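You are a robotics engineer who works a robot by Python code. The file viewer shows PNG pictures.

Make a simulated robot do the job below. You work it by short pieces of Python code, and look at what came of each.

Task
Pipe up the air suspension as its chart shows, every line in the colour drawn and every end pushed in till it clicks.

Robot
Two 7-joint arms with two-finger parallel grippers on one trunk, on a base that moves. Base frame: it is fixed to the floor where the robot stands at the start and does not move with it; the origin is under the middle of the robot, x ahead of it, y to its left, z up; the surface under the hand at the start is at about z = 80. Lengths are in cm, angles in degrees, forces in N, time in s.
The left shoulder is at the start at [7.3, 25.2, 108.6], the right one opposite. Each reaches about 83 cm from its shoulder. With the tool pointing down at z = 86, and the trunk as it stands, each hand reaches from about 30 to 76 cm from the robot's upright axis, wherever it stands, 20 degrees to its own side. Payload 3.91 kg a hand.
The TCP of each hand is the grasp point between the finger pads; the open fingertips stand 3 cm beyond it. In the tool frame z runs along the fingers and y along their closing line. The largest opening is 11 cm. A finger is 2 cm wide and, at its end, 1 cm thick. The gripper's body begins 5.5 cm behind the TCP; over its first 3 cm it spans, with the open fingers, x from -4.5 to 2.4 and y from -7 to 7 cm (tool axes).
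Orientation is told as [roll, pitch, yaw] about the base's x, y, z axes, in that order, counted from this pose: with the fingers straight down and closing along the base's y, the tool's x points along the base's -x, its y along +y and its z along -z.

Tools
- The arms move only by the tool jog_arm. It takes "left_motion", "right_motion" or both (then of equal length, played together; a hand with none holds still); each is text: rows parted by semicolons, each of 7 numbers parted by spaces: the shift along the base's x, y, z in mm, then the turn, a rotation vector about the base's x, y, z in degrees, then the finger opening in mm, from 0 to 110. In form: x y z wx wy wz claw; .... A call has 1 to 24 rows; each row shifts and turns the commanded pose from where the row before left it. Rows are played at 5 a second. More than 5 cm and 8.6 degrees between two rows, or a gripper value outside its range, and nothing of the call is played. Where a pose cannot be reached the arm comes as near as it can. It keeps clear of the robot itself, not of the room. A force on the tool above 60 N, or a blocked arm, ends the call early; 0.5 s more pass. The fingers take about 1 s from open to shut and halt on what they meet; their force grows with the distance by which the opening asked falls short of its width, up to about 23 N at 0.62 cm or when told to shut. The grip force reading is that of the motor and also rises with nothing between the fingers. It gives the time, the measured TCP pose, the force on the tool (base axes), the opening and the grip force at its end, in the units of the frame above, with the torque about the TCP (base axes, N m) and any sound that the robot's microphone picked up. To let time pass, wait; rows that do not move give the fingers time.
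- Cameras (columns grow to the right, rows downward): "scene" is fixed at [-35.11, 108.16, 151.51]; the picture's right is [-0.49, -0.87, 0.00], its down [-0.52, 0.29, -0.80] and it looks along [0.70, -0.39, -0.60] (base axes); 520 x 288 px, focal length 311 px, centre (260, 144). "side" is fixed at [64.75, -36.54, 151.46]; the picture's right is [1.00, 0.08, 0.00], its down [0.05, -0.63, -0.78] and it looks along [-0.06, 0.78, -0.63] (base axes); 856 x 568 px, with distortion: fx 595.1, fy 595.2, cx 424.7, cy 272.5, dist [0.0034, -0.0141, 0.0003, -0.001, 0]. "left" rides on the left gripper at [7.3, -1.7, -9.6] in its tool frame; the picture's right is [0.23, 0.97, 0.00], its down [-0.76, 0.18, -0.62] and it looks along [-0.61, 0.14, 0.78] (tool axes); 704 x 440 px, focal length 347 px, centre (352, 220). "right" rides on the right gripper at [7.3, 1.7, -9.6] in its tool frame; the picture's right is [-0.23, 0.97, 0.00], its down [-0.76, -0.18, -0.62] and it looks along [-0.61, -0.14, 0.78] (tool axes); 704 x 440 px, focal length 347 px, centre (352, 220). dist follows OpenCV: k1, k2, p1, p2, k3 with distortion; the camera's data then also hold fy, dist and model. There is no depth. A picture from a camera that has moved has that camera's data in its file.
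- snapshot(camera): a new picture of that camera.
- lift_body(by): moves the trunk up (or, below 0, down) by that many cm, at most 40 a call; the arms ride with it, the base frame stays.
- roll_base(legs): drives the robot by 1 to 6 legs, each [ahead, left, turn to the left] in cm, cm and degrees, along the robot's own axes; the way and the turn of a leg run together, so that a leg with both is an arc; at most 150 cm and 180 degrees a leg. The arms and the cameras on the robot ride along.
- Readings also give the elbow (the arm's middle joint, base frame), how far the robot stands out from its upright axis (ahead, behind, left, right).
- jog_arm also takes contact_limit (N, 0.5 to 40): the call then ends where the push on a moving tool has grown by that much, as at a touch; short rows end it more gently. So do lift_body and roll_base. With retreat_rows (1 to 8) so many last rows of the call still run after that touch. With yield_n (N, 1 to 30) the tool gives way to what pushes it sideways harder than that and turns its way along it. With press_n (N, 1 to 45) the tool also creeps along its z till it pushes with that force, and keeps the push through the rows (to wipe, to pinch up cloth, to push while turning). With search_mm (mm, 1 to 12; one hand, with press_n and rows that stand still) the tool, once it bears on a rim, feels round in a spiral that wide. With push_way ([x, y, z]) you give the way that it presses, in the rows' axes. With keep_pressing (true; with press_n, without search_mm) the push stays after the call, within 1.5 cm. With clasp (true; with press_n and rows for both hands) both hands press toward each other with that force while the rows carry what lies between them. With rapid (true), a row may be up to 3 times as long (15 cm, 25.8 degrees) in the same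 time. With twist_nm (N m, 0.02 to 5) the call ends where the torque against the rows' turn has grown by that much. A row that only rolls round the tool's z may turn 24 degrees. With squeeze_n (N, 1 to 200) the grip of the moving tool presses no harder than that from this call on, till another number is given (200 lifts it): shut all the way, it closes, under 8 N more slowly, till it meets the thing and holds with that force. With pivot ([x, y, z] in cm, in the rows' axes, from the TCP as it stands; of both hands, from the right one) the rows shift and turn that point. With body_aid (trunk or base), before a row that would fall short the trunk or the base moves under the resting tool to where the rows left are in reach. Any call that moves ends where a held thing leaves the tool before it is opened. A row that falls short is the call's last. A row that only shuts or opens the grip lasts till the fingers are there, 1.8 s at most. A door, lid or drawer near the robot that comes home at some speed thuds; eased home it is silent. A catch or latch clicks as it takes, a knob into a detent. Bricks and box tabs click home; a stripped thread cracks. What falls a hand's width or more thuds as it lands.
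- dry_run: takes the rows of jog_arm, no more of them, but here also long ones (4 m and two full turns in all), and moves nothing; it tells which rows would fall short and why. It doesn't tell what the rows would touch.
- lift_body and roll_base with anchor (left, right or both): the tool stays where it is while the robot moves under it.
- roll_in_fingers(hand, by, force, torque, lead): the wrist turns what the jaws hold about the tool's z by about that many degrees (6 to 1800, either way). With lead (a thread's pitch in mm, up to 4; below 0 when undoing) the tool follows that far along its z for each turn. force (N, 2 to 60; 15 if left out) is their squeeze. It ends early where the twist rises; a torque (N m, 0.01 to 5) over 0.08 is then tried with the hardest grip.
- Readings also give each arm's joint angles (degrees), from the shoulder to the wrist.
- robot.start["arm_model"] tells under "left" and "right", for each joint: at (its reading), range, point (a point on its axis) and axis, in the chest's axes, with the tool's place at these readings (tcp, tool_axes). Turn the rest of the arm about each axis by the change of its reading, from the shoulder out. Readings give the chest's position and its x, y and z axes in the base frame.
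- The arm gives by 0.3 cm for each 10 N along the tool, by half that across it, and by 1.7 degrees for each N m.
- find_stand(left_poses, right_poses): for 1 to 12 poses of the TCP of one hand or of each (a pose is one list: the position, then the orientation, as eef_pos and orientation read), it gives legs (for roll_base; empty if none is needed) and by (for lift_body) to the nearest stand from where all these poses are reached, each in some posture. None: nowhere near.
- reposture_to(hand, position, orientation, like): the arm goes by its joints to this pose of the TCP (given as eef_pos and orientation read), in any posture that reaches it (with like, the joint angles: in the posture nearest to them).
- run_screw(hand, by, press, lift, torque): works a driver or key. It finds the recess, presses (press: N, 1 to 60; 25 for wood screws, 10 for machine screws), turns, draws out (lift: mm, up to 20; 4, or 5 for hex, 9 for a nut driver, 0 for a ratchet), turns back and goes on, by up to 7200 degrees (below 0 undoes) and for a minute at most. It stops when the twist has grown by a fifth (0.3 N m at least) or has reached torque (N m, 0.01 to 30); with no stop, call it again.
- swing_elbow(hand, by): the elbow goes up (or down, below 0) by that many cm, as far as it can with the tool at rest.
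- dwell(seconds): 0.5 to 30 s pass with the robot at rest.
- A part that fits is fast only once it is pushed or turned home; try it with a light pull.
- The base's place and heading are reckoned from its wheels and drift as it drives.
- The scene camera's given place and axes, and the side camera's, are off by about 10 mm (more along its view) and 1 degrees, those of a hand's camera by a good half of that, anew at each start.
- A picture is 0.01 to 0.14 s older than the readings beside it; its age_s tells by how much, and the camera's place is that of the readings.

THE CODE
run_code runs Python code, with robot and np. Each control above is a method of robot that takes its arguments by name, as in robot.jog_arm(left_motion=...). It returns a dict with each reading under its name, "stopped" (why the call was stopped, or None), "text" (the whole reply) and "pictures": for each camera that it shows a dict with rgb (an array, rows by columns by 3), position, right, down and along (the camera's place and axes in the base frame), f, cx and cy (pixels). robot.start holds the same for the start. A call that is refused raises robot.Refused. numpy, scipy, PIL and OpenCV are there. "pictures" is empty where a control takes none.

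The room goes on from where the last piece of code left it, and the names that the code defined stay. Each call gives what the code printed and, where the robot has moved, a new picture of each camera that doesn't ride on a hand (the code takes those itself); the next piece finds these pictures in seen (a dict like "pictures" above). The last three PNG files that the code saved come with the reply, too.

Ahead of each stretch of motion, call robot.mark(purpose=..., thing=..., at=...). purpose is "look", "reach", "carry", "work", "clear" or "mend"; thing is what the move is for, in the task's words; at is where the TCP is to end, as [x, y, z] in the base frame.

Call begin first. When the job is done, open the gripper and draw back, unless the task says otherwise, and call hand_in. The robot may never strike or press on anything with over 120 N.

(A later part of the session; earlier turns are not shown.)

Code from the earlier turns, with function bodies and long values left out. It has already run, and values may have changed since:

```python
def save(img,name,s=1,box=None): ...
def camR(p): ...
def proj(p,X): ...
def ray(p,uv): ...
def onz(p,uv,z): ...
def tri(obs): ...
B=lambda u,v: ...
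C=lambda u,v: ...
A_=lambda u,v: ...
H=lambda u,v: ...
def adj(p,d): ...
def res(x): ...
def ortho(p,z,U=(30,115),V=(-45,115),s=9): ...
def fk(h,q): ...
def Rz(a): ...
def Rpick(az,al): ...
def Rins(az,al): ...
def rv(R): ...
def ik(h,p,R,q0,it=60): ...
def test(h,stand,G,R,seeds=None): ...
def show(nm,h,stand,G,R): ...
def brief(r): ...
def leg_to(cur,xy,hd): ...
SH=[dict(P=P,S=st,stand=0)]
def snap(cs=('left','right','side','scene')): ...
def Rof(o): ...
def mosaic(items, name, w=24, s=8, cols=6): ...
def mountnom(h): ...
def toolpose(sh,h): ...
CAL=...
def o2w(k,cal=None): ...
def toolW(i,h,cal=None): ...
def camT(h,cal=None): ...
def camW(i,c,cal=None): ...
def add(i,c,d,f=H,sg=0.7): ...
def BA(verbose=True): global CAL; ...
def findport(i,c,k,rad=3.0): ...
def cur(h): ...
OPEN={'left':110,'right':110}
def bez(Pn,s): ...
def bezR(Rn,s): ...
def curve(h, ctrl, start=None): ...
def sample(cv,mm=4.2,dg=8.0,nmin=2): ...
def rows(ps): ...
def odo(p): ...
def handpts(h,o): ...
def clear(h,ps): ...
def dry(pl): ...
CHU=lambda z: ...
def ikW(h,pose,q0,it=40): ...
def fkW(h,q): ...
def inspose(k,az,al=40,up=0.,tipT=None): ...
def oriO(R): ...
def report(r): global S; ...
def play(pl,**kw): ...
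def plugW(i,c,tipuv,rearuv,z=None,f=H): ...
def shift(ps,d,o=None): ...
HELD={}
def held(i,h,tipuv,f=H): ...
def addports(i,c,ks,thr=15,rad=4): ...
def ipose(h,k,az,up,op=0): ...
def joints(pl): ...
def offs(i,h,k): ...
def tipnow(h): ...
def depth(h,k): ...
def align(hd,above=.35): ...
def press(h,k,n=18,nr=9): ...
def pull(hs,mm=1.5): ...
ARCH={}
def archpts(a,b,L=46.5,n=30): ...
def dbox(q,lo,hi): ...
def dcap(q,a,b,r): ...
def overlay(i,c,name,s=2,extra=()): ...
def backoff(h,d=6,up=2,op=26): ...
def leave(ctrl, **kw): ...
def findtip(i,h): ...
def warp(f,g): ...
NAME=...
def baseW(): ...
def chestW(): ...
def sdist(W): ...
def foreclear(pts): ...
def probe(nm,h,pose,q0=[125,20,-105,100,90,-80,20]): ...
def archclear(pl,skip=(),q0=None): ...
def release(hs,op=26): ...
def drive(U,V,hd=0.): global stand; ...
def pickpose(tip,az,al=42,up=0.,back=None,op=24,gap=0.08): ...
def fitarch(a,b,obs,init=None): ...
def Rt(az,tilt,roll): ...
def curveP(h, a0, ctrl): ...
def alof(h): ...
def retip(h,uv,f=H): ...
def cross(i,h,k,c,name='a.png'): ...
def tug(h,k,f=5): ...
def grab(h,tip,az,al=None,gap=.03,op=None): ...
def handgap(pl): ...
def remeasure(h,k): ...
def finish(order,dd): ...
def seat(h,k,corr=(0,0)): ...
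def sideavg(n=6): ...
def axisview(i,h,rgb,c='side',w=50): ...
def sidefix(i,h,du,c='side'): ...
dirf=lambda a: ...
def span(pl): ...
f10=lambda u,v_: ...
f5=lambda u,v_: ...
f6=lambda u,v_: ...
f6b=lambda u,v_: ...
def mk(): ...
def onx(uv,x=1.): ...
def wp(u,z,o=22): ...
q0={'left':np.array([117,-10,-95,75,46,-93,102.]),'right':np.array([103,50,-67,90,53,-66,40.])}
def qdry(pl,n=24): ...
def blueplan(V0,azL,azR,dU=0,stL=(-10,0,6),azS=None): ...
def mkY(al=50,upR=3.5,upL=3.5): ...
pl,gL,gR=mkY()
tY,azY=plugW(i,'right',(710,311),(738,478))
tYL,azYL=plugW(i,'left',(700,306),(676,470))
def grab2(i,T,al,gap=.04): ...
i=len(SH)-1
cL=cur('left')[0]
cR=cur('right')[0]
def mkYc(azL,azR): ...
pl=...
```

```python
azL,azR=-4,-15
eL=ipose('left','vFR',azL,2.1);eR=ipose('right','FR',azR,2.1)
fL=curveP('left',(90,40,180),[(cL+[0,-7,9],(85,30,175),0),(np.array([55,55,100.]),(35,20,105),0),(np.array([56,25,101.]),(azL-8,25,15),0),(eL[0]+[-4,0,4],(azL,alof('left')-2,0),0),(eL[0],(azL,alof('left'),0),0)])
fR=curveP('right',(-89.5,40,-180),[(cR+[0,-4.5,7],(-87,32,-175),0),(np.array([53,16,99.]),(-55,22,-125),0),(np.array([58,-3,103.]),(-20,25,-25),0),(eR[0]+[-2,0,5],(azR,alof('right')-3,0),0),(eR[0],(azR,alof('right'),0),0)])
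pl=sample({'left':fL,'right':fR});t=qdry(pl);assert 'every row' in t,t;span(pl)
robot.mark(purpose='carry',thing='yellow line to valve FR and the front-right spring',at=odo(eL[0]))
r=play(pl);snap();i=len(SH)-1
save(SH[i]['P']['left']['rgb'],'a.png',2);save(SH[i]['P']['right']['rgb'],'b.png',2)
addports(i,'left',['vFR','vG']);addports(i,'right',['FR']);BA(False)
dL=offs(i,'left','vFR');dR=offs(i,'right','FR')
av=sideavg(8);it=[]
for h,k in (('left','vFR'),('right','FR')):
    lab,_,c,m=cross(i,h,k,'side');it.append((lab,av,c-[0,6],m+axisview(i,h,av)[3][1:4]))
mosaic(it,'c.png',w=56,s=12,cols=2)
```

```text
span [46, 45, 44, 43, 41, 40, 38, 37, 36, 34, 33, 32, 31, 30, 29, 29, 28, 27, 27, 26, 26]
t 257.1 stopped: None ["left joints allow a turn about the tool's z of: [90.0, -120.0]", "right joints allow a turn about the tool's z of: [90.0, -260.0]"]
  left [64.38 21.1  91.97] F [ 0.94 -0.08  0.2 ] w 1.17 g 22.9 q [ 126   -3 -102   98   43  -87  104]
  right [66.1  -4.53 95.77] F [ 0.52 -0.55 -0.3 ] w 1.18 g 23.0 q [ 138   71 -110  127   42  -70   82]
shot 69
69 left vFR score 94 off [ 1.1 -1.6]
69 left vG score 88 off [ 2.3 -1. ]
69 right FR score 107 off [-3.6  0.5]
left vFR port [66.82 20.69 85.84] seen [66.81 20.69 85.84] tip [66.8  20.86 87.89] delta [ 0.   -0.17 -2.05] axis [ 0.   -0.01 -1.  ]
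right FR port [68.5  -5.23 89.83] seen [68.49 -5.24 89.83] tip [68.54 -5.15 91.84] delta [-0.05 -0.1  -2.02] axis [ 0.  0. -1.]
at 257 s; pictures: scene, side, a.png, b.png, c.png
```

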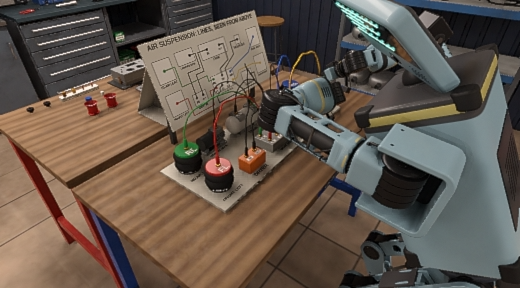

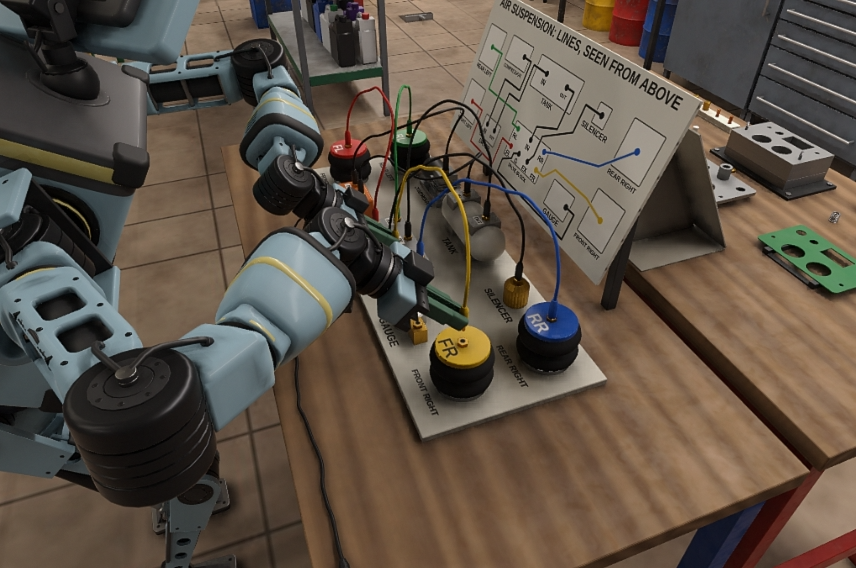

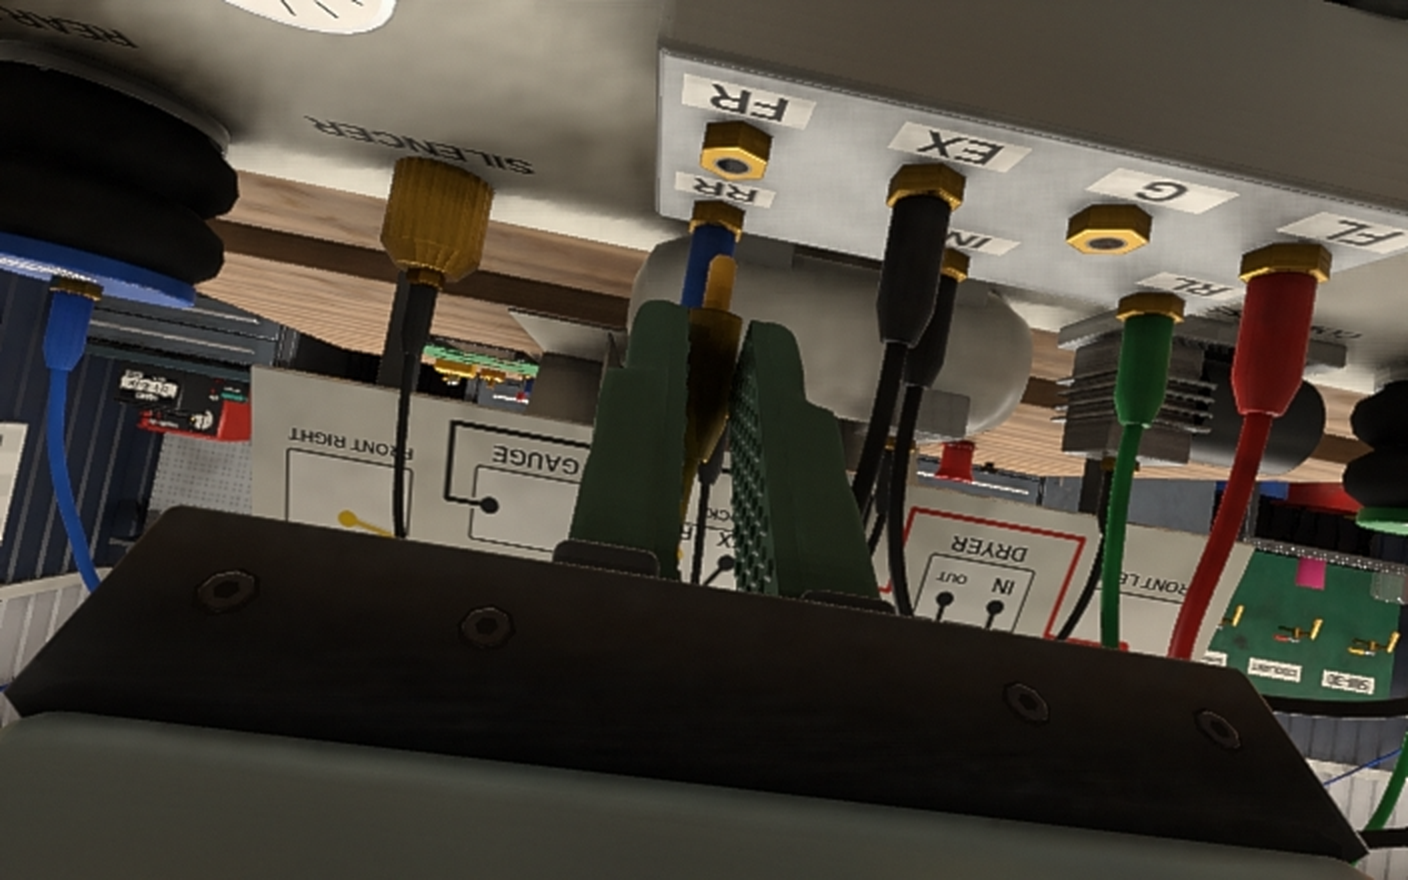

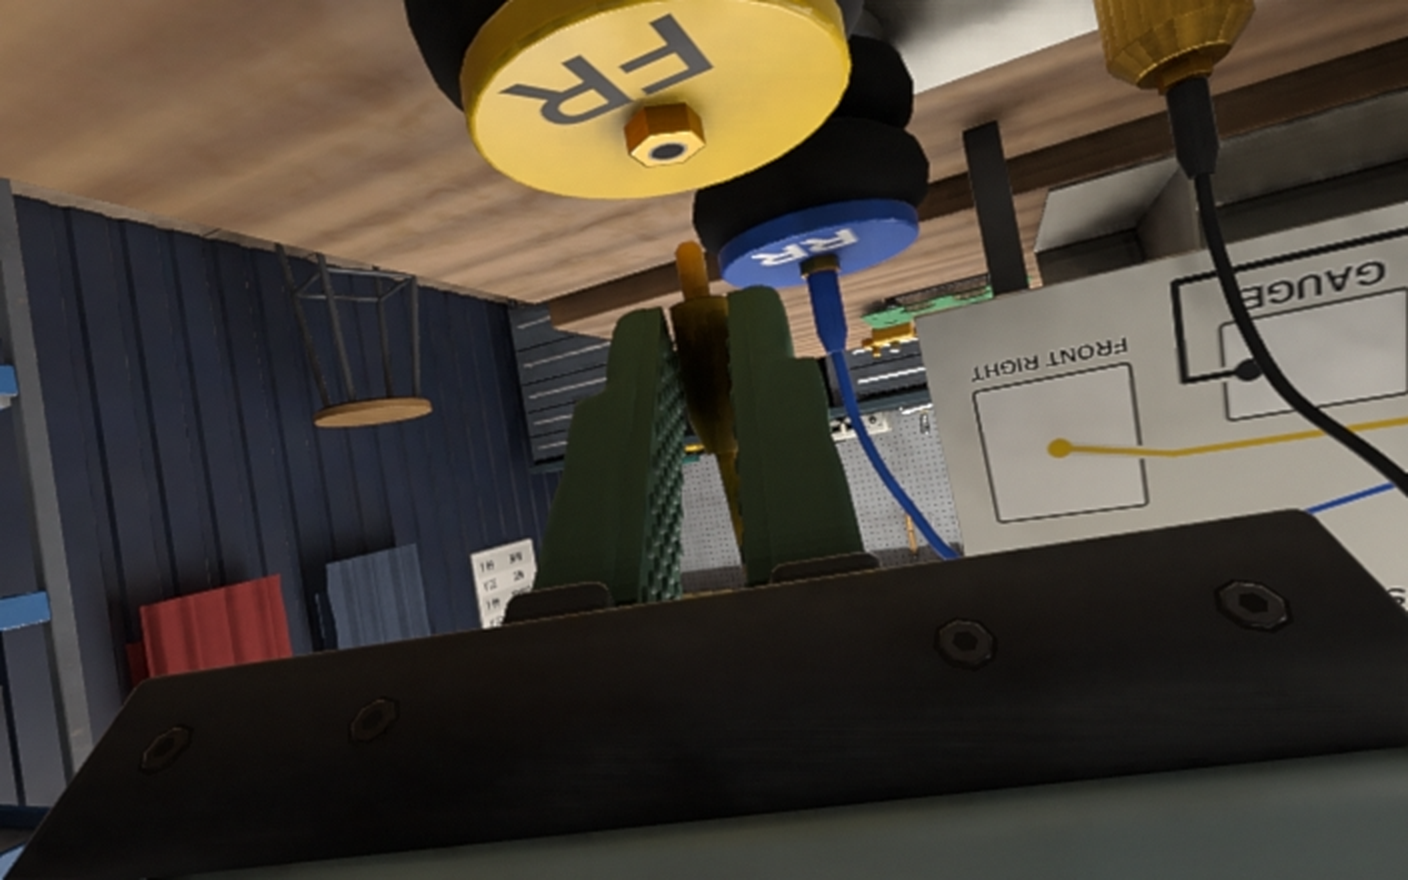

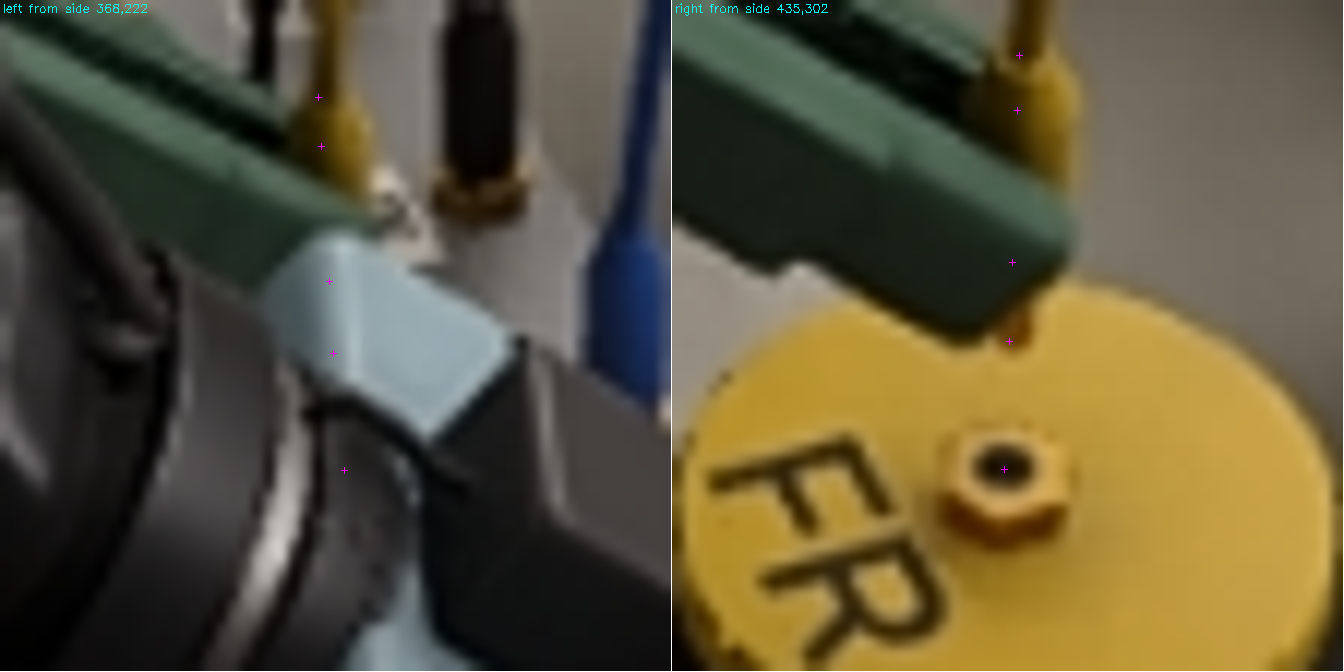

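```python
sidefix(69,'right',.45);dR=offs(69,'right','FR')
NAME.setdefault('FR','the front-right spring');NAME.setdefault('vFR','valve FR')
ok=finish([('left','vFR'),('right','FR')],{'left':dL,'right':dR});print(ok)
snap();i=len(SH)-1
save(SH[i]['P']['left']['rgb'],'a.png',2);save(SH[i]['P']['right']['rgb'],'b.png',2)
```

```text
sidefix right 0.07
right FR port [68.5  -5.23 89.83] seen [68.49 -5.24 89.83] tip [68.6  -5.17 91.82] delta [-0.11 -0.07 -2.  ] axis [ 0.  0. -1.]
t 258.1 stopped: None ["left joints allow a turn about the tool's z of: [80.0, -120.0]", "right joints allow a turn about the tool's z of: [90.0, -270.0]"]
  left [64.43 21.02 90.55] F [-0.13 -0.05  0.1 ] w 1.17 g 22.6 q [ 123   -4 -103   97   42  -86  105]
  right [65.98 -4.57 94.4 ] F [ 0.41  0.69 -0.1 ] w 1.18 g 23.3 q [ 135   71 -111  127   39  -69   84]
shot 70
  remeasure left vFR score 73 by reading [ 0.04 -0.04 -0.63] corr [0.02 0.  ]
t 260.8 stopped: None ["left joints allow a turn about the tool's z of: [80.0, -120.0]", 'heard: snap']
  left [64.27 20.98 88.45] F [-2.74  1.73 23.3 ] w 1.17 g 22.9 q [ 121   -4 -105   96   37  -86  106]
  right [65.92 -4.64 94.45] F [-0.39 -0.16 -0.1 ] w 1.18 g 22.9 q [ 135   71 -111  127   39  -69   84]
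  tip - port vFR [-0.09  0.04 -1.37]
  mean F [-2.03, 0.25, 12.97]
  SNAP
t 261.9 stopped: None ["left joints allow a turn about the tool's z of: [80.0, -120.0]"]
  left [64.47 20.91 88.59] F [-1.55 -0.31 -9.  ] w 1.17 g 23.2 q [ 121   -4 -104   96   40  -86  105]
  right [66.04 -4.6  94.53] F [ 0.03  0.31 -1.2 ] w 1.18 g 22.7 q [ 135   71 -111  127   39  -69   84]
  tip - port vFR [-0.04 -0.01 -1.33]
  PULL -8.41 held
shot 71
  remeasure right FR score 85 by reading [-0.    0.06 -0.6 ] corr [-0.    0.03]
t 264.5 stopped: None ["right joints allow a turn about the tool's z of: [90.0, -270.0]", 'heard: snap']
  left [64.53 20.97 88.63] F [ 0.92 -2.15 -7.2 ] w 1.17 g 23.1 q [ 121   -4 -104   96   39  -86  105]
  right [66.13 -4.52 92.42] F [-1.81 -1.4  22.2 ] w 1.18 g 23.0 q [ 131   71 -112  127   32  -68   88]
  tip - port FR [ 0.18  0.05 -1.37]
  mean F [-0.97, -0.87, 12.78]
  SNAP
t 265.6 stopped: None ["right joints allow a turn about the tool's z of: [90.0, -270.0]"]
  left [64.54 20.95 88.65] F [-2.47  0.09 -5.  ] w 1.17 g 22.9 q [ 121   -4 -104   96   40  -86  105]
  right [66.07 -4.59 92.48] F [ 2.62  1.26 -4.8 ] w 1.18 g 23.3 q [ 132   71 -111  127   36  -68   86]
  tip - port FR [-0.03  0.03 -1.41]
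  PULL -3.5 held
True
shot 72
at 266 s; pictures: scene, side, a.png, b.png
```

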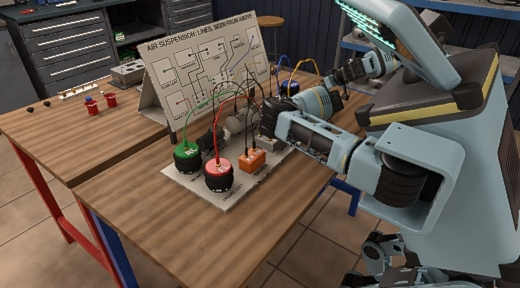

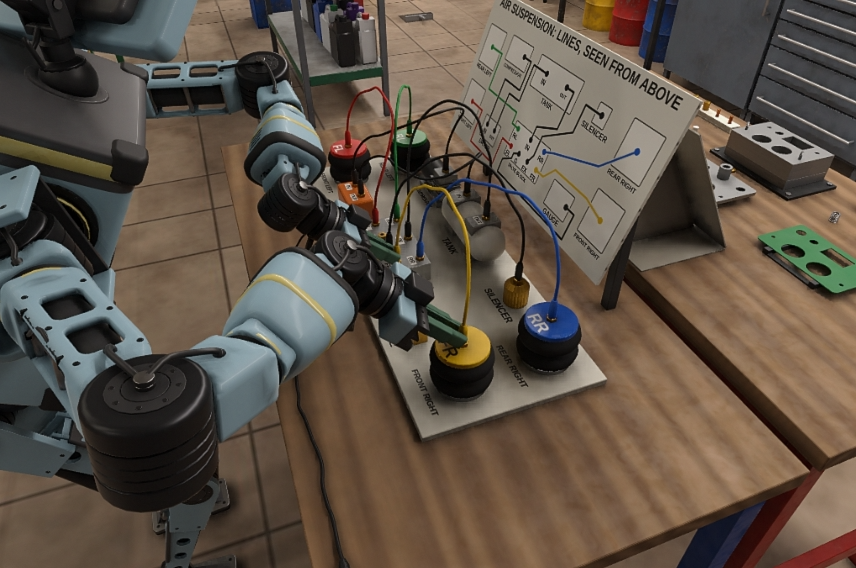

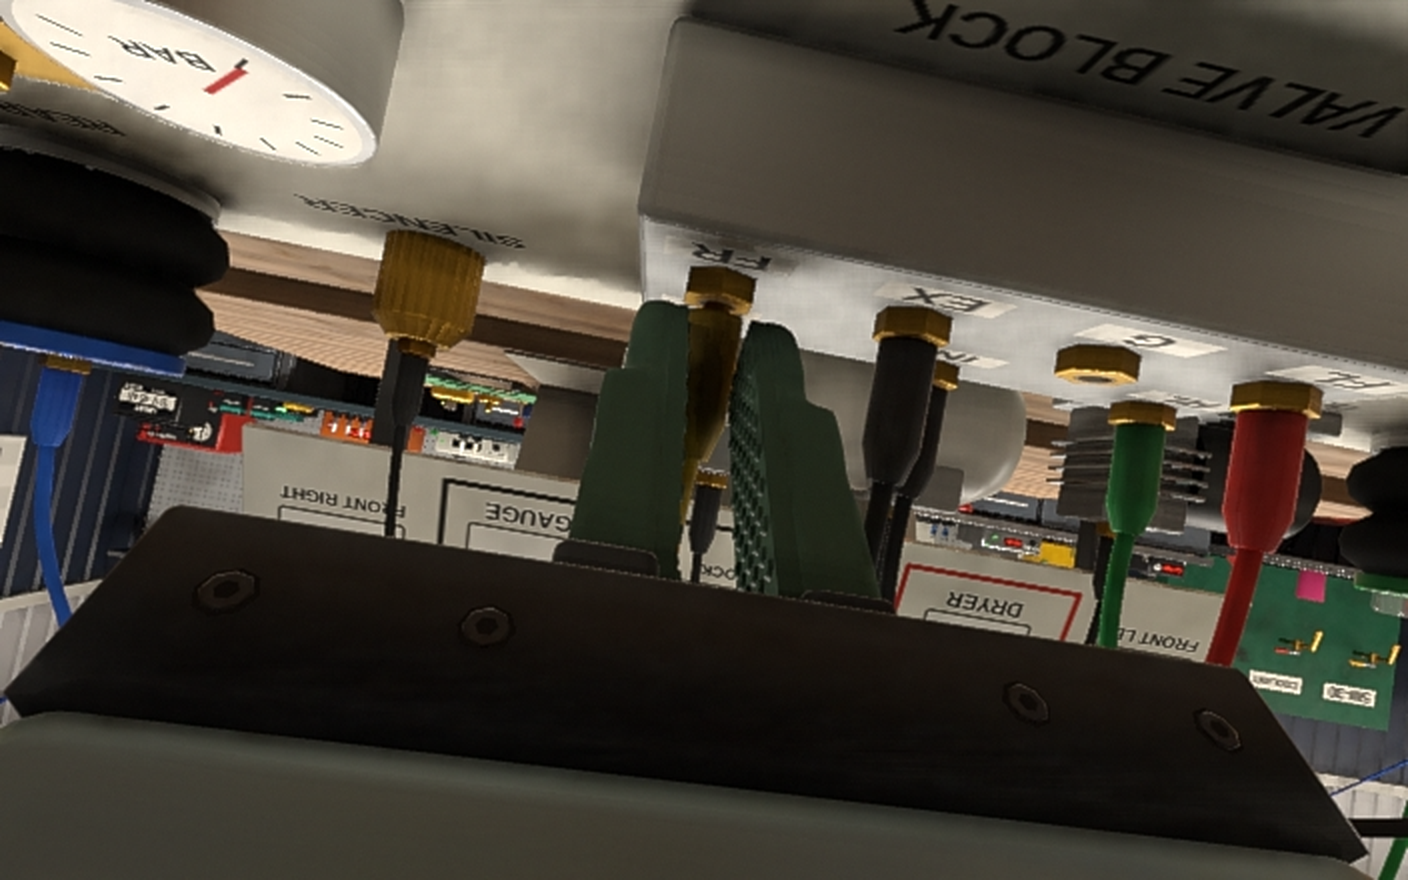

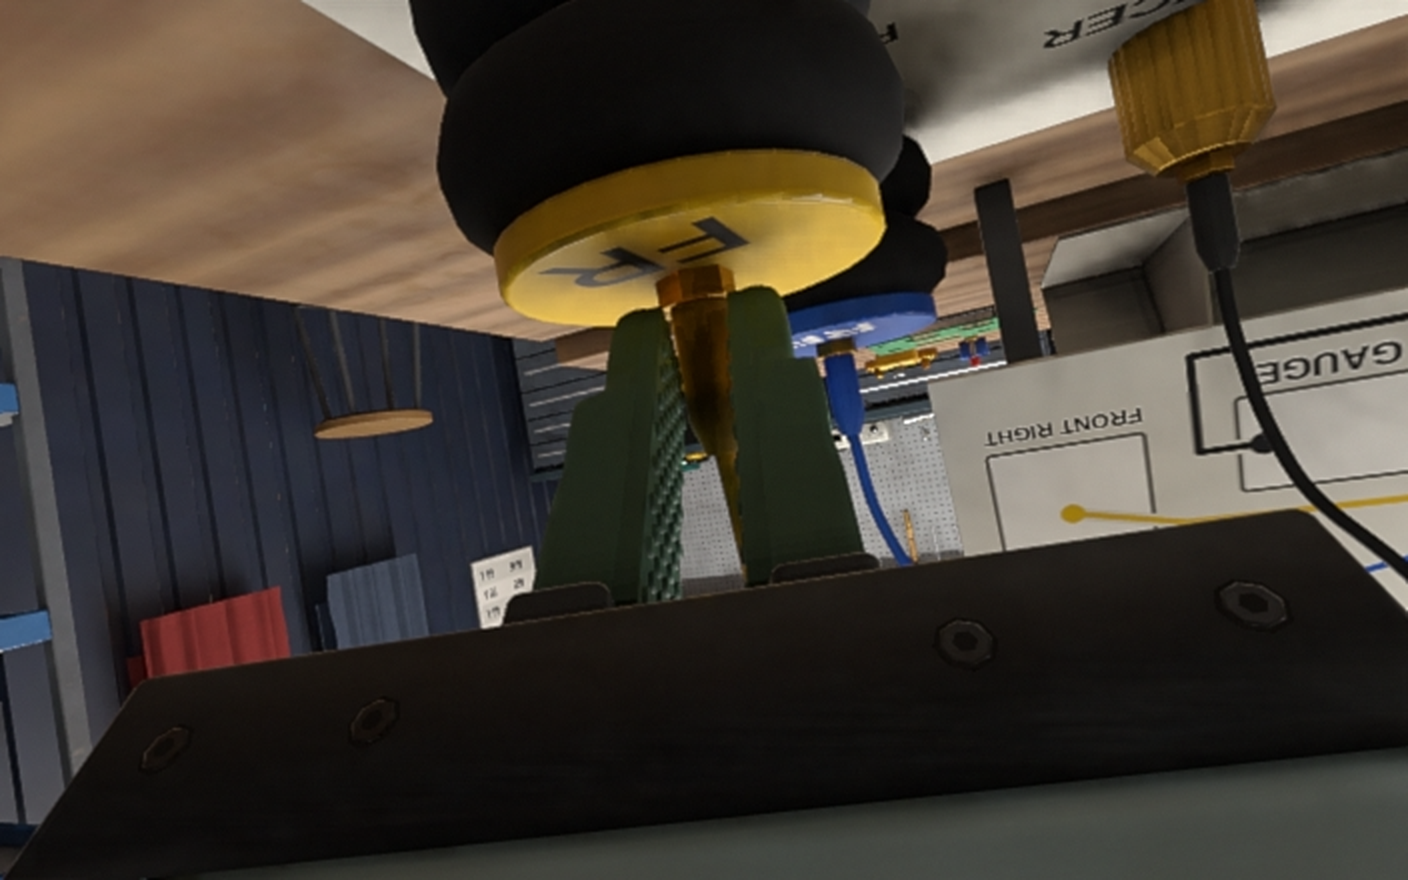

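```python
ARCH['Y']=archpts('vFR','FR')
b0=baseW()[0].copy();print(b0)
for j in range(len(SH)):
    for c in('left','right'):
        if c in SH[j]['P']:
            qq=camW(j,c)
            for k in('k3R','k3L'):
                d=CAL['X'][k]-qq['position']
                if d@qq['along']>0:
                    u=proj(qq,CAL['X'][k])[0]
                    if 0<u[0]<704 and 0<u[1]<260 and np.linalg.norm(d)<45:print(k,j,c,np.round(u),round(np.linalg.norm(d)))
save(SH[57]['P']['side']['rgb'],'a.png',3,(240,280,400,568))
HS={h:dict(v) for h,v in HELD.items()}
for U0,V0 in((11.5,12),(8,12),(8,6),(5,10)):
    FUT=np.array([U0-b0[0],V0-b0[1],0]);print('---',U0,V0)
    for up in(0,7):
        probe(f'k3L {up}','left',pickpose(CAL['X']['k3L'],90,48,up=up),[131,19,-126,107,88,-104,0]);probe(f'k3R {up}','right',pickpose(CAL['X']['k3R'],-90,48,up=up),[131,19,-126,107,88,-104,0])
    probe('vG','left',ipose('left','vG',0,-1.4),[110,20,-80,100,50,-80,50]);probe('gauge','right',ipose('right','gauge',0,-1.4),[110,20,-80,100,50,-80,50])
FUT=np.zeros(3)
```

```text
[11.51 31.47]
k3R 0 right [294. 142.] 45
k3L 19 left [330. 180.] 28
k3R 20 left [ 69. 105.] 33
k3R 20 right [521. 190.] 37
k3R 21 left [125.  71.] 21
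k3R 21 right [521. 191.] 37
k3R 22 left [87. 46.] 19
k3L 31 right [338.  62.] 25
k3L 32 right [320.   4.] 19
k3L 58 right [573.  46.] 25
k3L 67 right [501.  54.] 21
--- 11.5 12
k3L 0      l [ 130    0 -119  113  102 -100   19] err 0.0 marg 15 elb [ 52.  35. 113.] fore (12.7, 'table') (4.1, 'body', 'table')
k3R 0      r [ 123   61 -119  138   63 -113   -9] err 0.0 marg 2 elb [ 38. -41. 108.] fore (12.3, 'table') (4.1, 'body', 'table')
k3L 7      l [ 139    2 -114  116  111 -102   17] err 0.0 marg 13 elb [ 51.  36. 118.] fore (19.7, 'table') (11.1, 'body', 'table')
k3R 7      r [ 139   62 -121  142   75 -115  -12] err 0.5 marg 0 elb [ 37. -41. 113.] fore (18.9, 'table') (11.1, 'body', 'table')
vG         l [ 96  47 -79 130  23 -87  81] err 0.0 marg 14 elb [42. 59. 99.] fore (11.5, 'table') (6.4, 'cam', 'table')
gauge      r [103  26 -90 123  23 -96  93] err 0.0 marg 19 elb [ 49. -25. 100.] fore (10.3, 'FR') (5.2, 'cam', 'table')
--- 8 12
k3L 0      l [ 130    1 -119  108  100 -101   12] err 0.0 marg 14 elb [ 49.  35. 113.] fore (12.7, 'table') (4.1, 'body', 'table')
k3R 0      r [ 124   58 -118  132   64 -111  -14] err 0.0 marg 4 elb [ 36. -40. 108.] fore (12.4, 'table') (4.1, 'body', 'table')
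k3L 7      l [ 139    3 -115  111  108 -103   10] err 0.0 marg 12 elb [ 48.  36. 118.] fore (19.7, 'table') (11.1, 'body', 'table')
k3R 7      r [ 137   60 -118  136   74 -115  -17] err 0.0 marg 0 elb [ 34. -40. 113.] fore (18.9, 'table') (11.1, 'body', 'table')
vG         l [ 96  45 -77 123  25 -83  77] err 0.0 marg 21 elb [40. 59. 99.] fore (11.4, 'table') (6.4, 'cam', 'table')
gauge      r [101  26 -86 117  22 -92  87] err 0.0 marg 23 elb [ 45. -25.  99.] fore (11.1, 'table') (5.2, 'cam', 'table')
--- 8 6
k3L 0      l [ 131   11 -122  116   95 -100   12] err 0.0 marg 15 elb [ 49.  35. 113.] fore (12.7, 'table') (4.1, 'body', 'table')
k3R 0      r [ 129   44 -124  131   74 -107   -2] err 0.0 marg 8 elb [ 41. -40. 111.] fore (12.7, 'table') (4.1, 'body', 'table')
k3L 7      l [ 141   13 -118  120  104 -102    9] err 0.0 marg 13 elb [ 47.  36. 119.] fore (19.7, 'table') (11.1, 'body', 'table')
k3R 7      r [ 141   45 -122  134   85 -110   -4] err 0.0 marg 5 elb [ 40. -41. 116.] fore (19.5, 'table') (11.1, 'body', 'table')
vG         l [ 92  54 -72 125  27 -76  72] err 0.0 marg 19 elb [35. 57. 99.] fore (12.0, 'table') (6.4, 'cam', 'table')
gauge      r [104  16 -90 109  24 -93  91] err 0.0 marg 22 elb [ 47. -25. 100.] fore (10.8, 'FR') (5.2, 'cam', 'table')
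--- 5 10
k3L 0      l [ 130    5 -120  105   97 -101    7] err 0.0 marg 14 elb [ 46.  36. 113.] fore (12.7, 'table') (4.1, 'body', 'table')
k3R 0      r [ 126   51 -120  126   68 -109  -14] err 0.0 marg 6 elb [ 35. -39. 109.] fore (12.6, 'table') (4.1, 'body', 'table')
k3L 7      l [ 139    6 -117  109  105 -103    4] err 0.0 marg 12 elb [ 45.  36. 118.] fore (19.7, 'table') (11.1, 'body', 'table')
k3R 7      r [ 138   53 -119  129   77 -112  -16] err 0.0 marg 3 elb [ 34. -40. 114.] fore (19.1, 'table') (11.1, 'body', 'table')
vG         l [ 95  46 -74 118  26 -78  72] err 0.0 marg 26 elb [36. 57. 99.] fore (11.7, 'table') (6.4, 'cam', 'table')
gauge      r [101  22 -84 109  22 -89  84] err 0.0 marg 26 elb [ 43. -25.  98.] fore (10.8, 'table') (5.2, 'cam', 'table')
at 266 s; pictures: a.png
```

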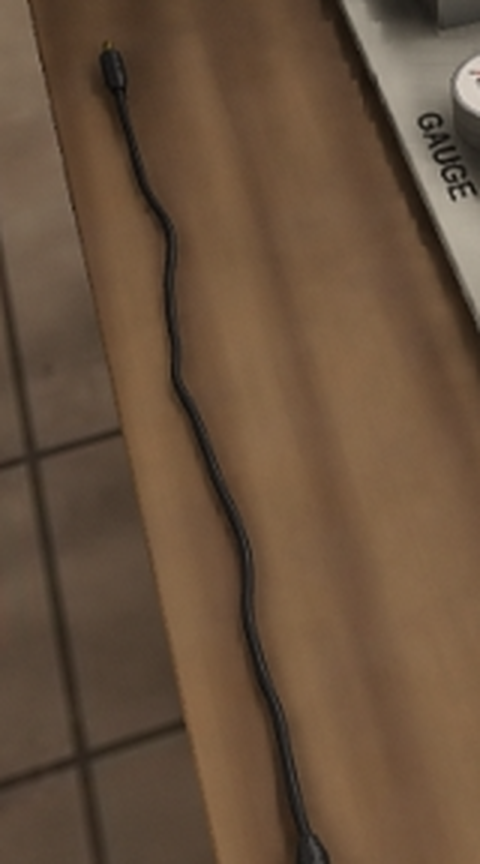

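```python
U0,V0=7.5,4.;disp=np.array([U0-b0[0],V0-b0[1],0]);al=48;T=90-al
tL=np.array([45.3,25.65,80.71]);tR=CAL['X']['k3R'].copy();tR[2]=80.71
def mkK():
    gL=pickpose(tL,90,al,op=26,gap=.03);gR=pickpose(tR,-90,al,op=26,gap=.03);hL=shift(gL,np.array([0,0,5])-disp);hR=shift(gR,np.array([0,0,5])-disp)
    bL=backoff('left',8,3)[0];bR=backoff('right',6,5)[0]
    fL=curveP('left',(-4,alof('left'),0),[(bL,(-4,40,0),26),(np.array([53,30,98.]),(20,20,70),26),(hL[0]+[1,-2,5],(85,T-6,175),26),(hL[0],(90,T,180),26)])
    fR=curveP('right',(-15,alof('right'),0),[(bR,(-15,36,0),26),(np.array([54,-5,101.]),(-35,18,-80),26),(hR[0]+[1,-1,5],(-87,T-6,-175),26),(hR[0],(-90,T,-180),26)])
    return sample({'left':fL,'right':fR}),shift(gL,-disp),shift(gR,-disp)
sv=dict(OPEN);OPEN.update(left=26.,right=26.);pl,gL,gR=mkK();OPEN.update(sv)
r=dry(pl);archclear(pl);handgap(pl);print(qdry({'left':pl['left']+[gL],'right':pl['right']+[gR]}))
save(SH[21]['P']['left']['rgb'],'a.png',2)
```

```text
left 18 rows {'fing': (0.3, 'valve', 0), 'body': (6.7, 'valve', 0), 'cam': (6.6, 'table', 0), 'wrist': (13.0, 'table', 0)}
right 18 rows {'fing': (0.2, 'FR', 0), 'body': (5.9, 'FR', 0), 'cam': (9.5, 'gauge', 0), 'wrist': (12.3, 'FR', 0)}
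every row is in reach
left q [ 138   16 -120  121  100 -102    9] margin (13, 17) q2max 16 err 0.0 fore (13.5, 'dryer', 0) {'A1': (5.2, 'fing', 0), 'A4': (1.4, 'fing', 0), 'B': (3.7, 'fing', 0), 'Y': (-0.4, 'fing', 0)}
right q [ 137   40 -122  132   84 -108   -1] margin (4, 14) q2max 73 err 0.0 fore (15.1, 'FR', 0) {'Y': (-0.3, 'fing', 0)}
gap between arms [9, 9, 10, 10, 11, 11, 12, 12, 12, 12, 12, 12, 12, 12, 12, 12, 11, 11, 11]
every row is in reach
at 266 s; pictures: scene, side, a.png
```

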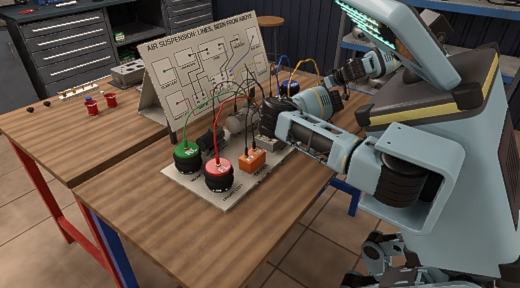

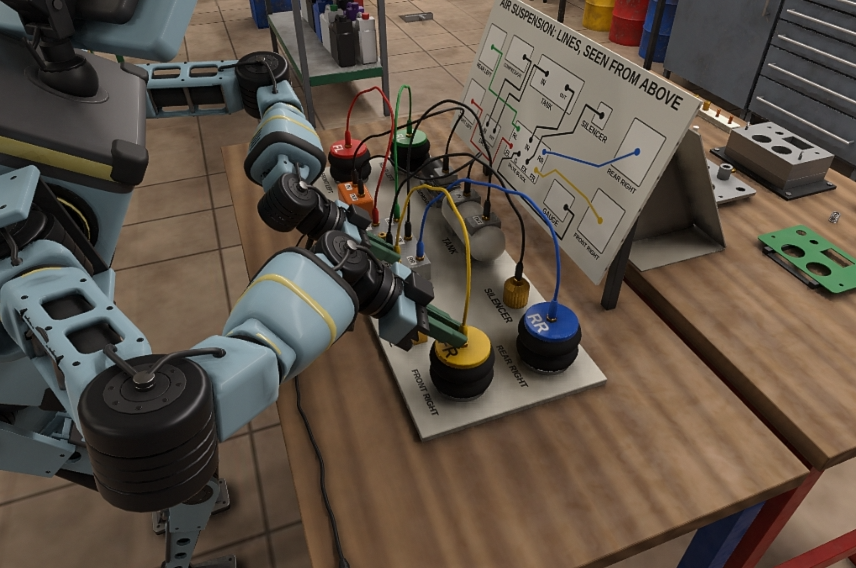

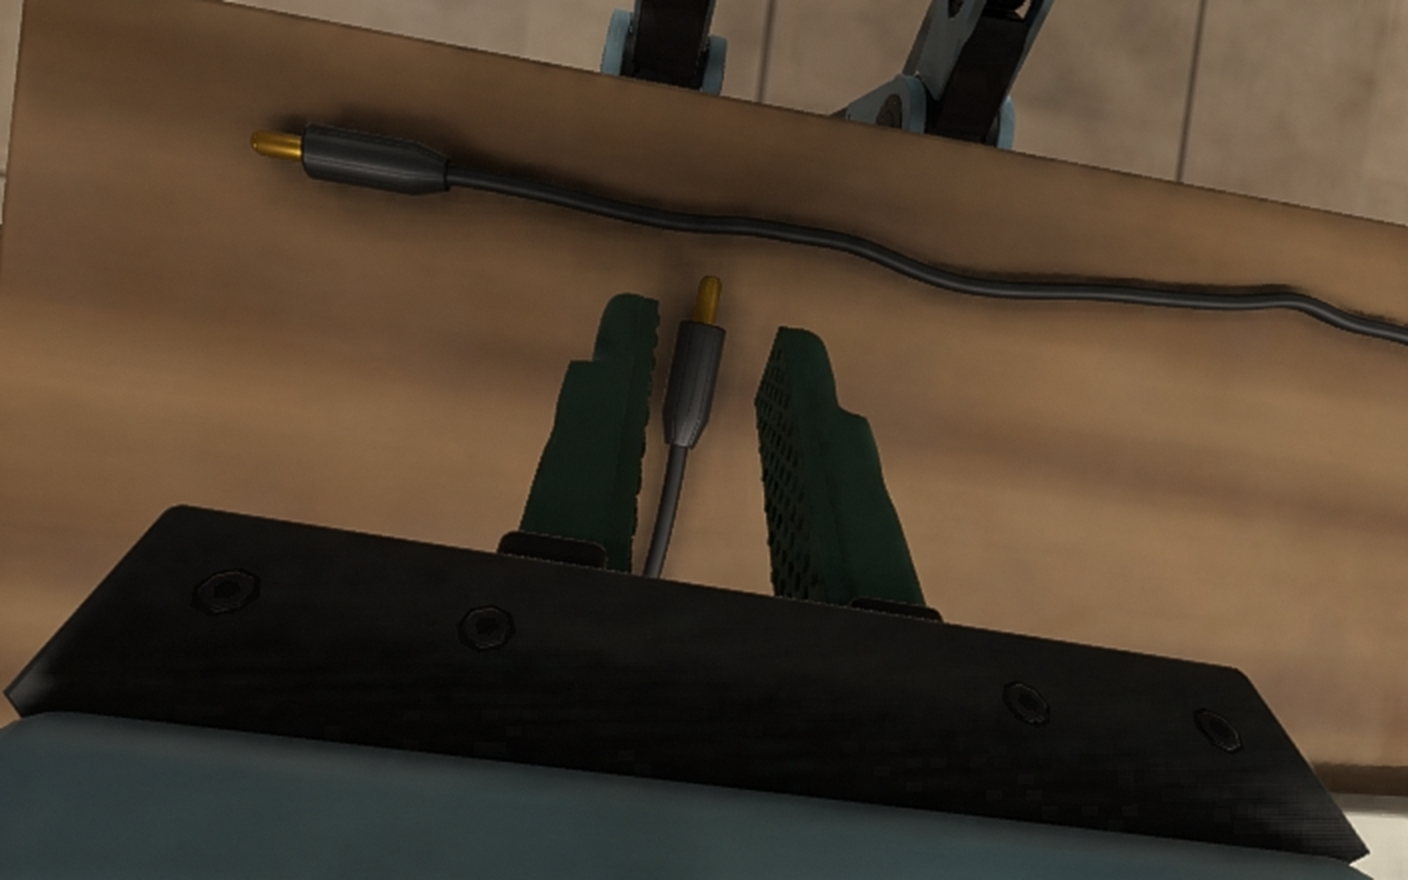

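```python
release(['left','right'])
pl,gL,gR=mkK();t=qdry(pl);assert 'every row' in t,t
robot.mark(purpose='reach',thing='ends of the last black line',at=odo(gL[0]+disp))
r=play(pl);assert not r['stopped']
r=drive(U0,V0)
snap();i=len(SH)-1
save(SH[i]['P']['left']['rgb'],'a.png',2);save(SH[i]['P']['right']['rgb'],'b.png',2)
```

```text
t 267.1 stopped: None ["left joints allow a turn about the tool's z of: [80.0, -120.0]", "right joints allow a turn about the tool's z of: [90.0, -270.0]"]
  left [64.58 20.95 88.68] F [ 0.05 -0.89 -0.7 ] w 2.59 g 0.1 q [ 121   -4 -104   96   40  -86  105]
  right [66.07 -4.59 92.49] F [0.47 0.34 0.2 ] w 2.55 g 0.1 q [ 132   71 -111  127   36  -68   86]
t 271.1 stopped: None ["left joints allow a turn about the tool's z of: [180.0, -170.0]", "right joints allow a turn about the tool's z of: [170.0, -170.0]"]
  left [49.07 49.06 88.2 ] F [-0.42  0.29  0.  ] w 2.59 g 0.1 q [ 139   16 -121  121  100 -100    8]
  right [49.26  2.05 88.18] F [0.1  0.72 0.8 ] w 2.55 g 0.0 q [ 139   39 -124  131   85 -106   -1]
t 274.4 stopped: None []
  left [45.04 21.77 88.16] F [ 0.74  0.44 -0.7 ] w 2.59 g 0.1 q [ 139   15 -121  121  100 -100    9]
  right [ 44.64 -25.12  88.26] F [1.02 0.1  0.2 ] w 2.55 g 0.1 q [ 139   39 -124  131   85 -106   -1]
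(array([7.43, 4.34]), np.float64(-0.40414088524489644))
shot 73
at 274 s; pictures: scene, side, a.png, b.png
```

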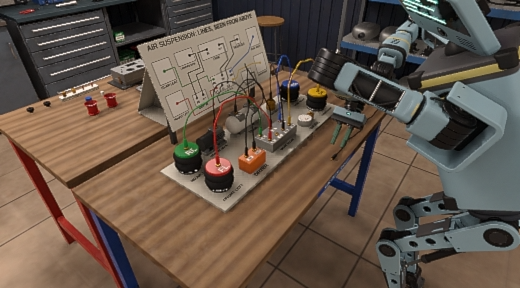

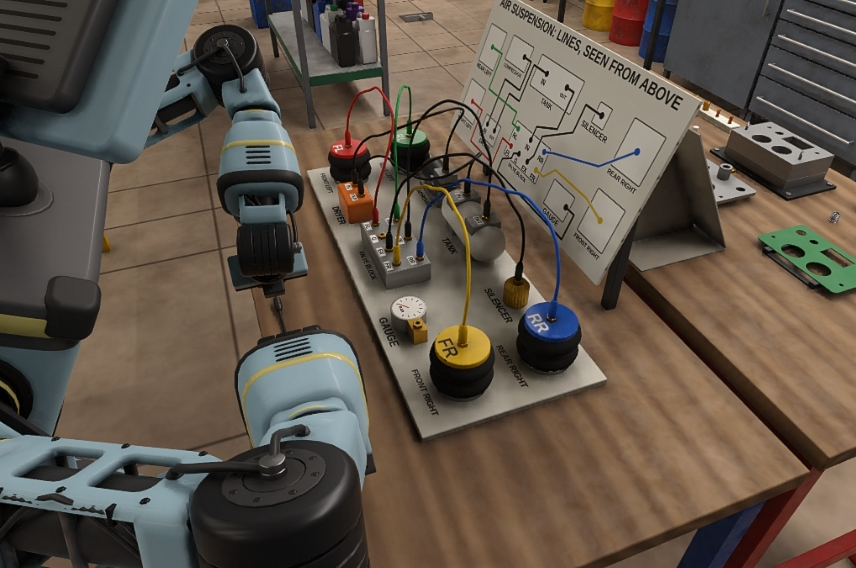

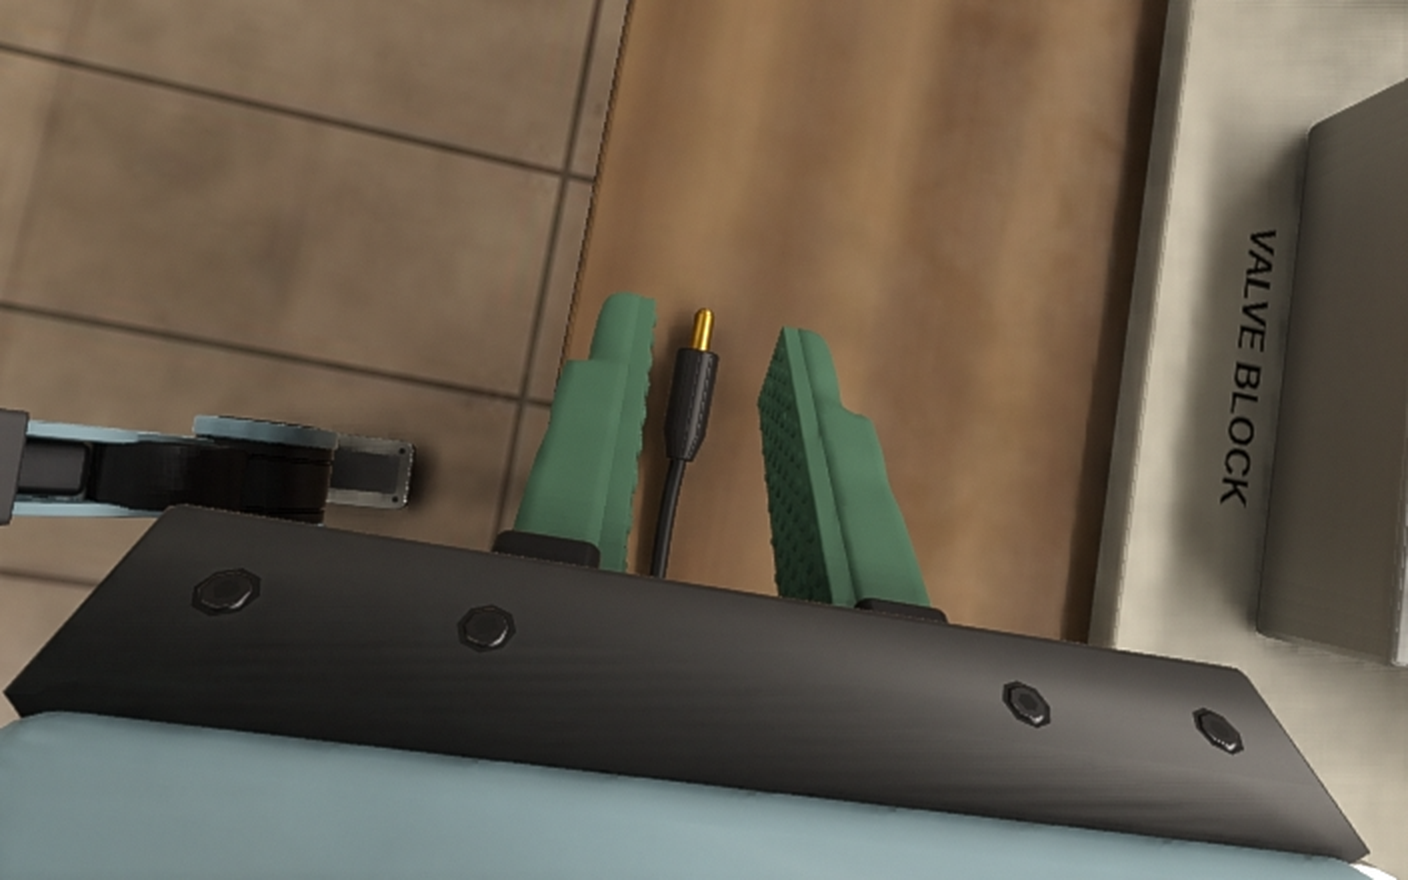

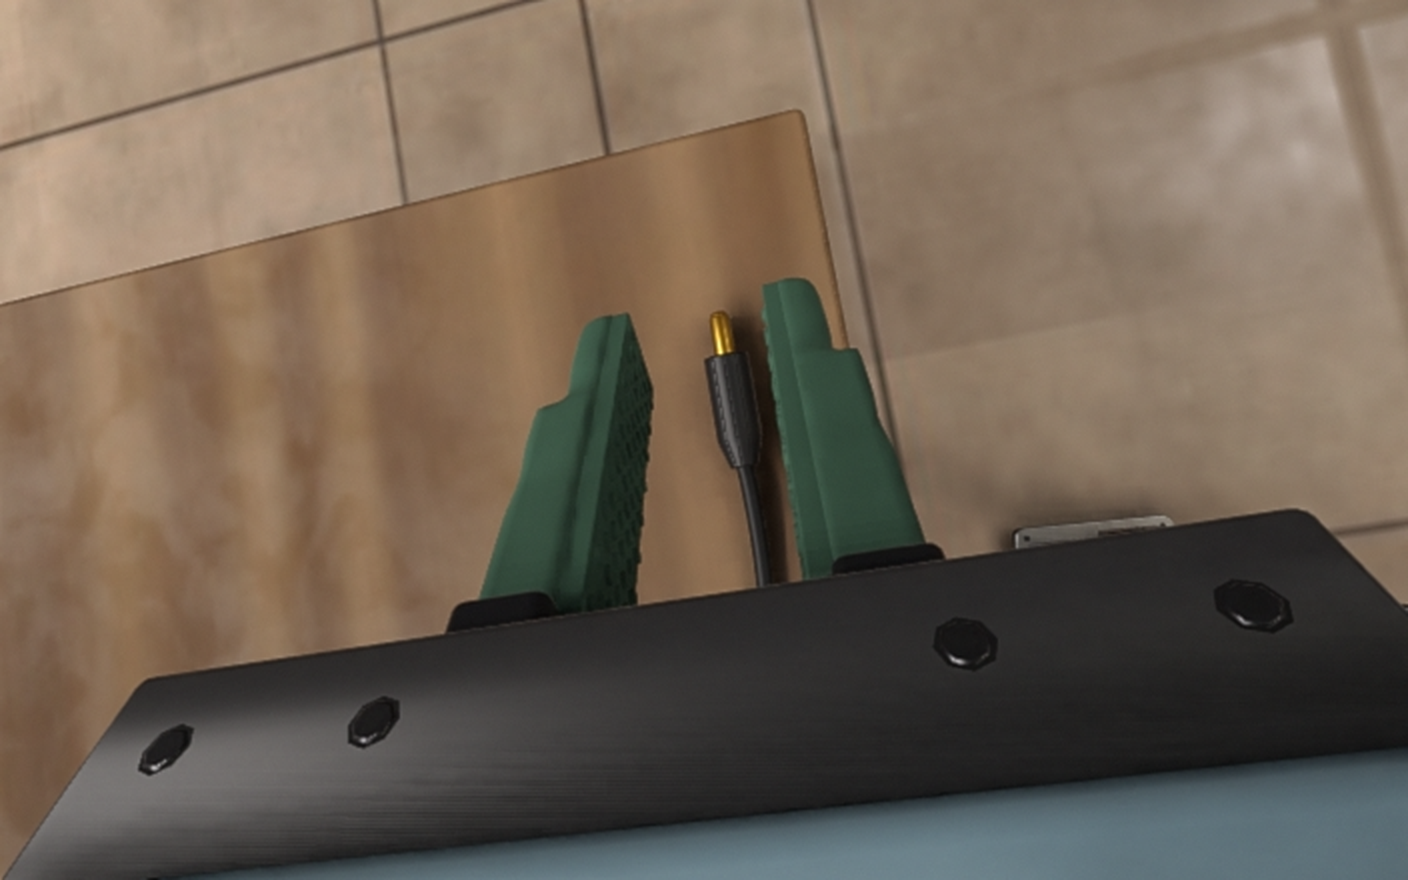

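```python
i=73
add(i,'left',{'k3L':(705,310)});add(i,'right',{'k3R':(720,313)});BA(False);print(baseW())
tL,aL=plugW(i,'left',(705,310),(682,459));tR,aR=plugW(i,'right',(720,313),(743,466))
assert abs(aR+90)<7 and abs(aL-90)<7
robot.mark(purpose='reach',thing='ends of the last black line',at=odo(pickpose(tL,aL,48)[0]))
r=grab2(i,{'left':(tL,aL),'right':(tR,aR)},48)
snap(['left','right','side']);i=len(SH)-1
save(SH[i]['P']['left']['rgb'],'a.png',2);save(SH[i]['P']['right']['rgb'],'b.png',2)
```

```text
(array([7.68, 3.71]), np.float64(-0.040690248655672834))
plug [45.39 25.59 80.71] len 4.46 az 91.3
plug [ 45.14 -29.4   80.71] len 4.47 az -91.3
t 276.4 stopped: None ["left joints allow a turn about the tool's z of: [180.0, -160.0]", "right joints allow a turn about the tool's z of: [170.0, -170.0]"]
  left [45.53 21.49 83.05] F [ 0.71  0.13 -0.2 ] w 1.18 g 22.4 q [ 133   13 -125  117   95  -98   11]
  right [ 45.28 -25.36  82.96] F [-0.04 -0.09 -0.1 ] w 1.16 g 23.4 q [ 131   37 -127  127   80 -103    2]
shot 74
at 276 s; pictures: scene, side, a.png, b.png
```

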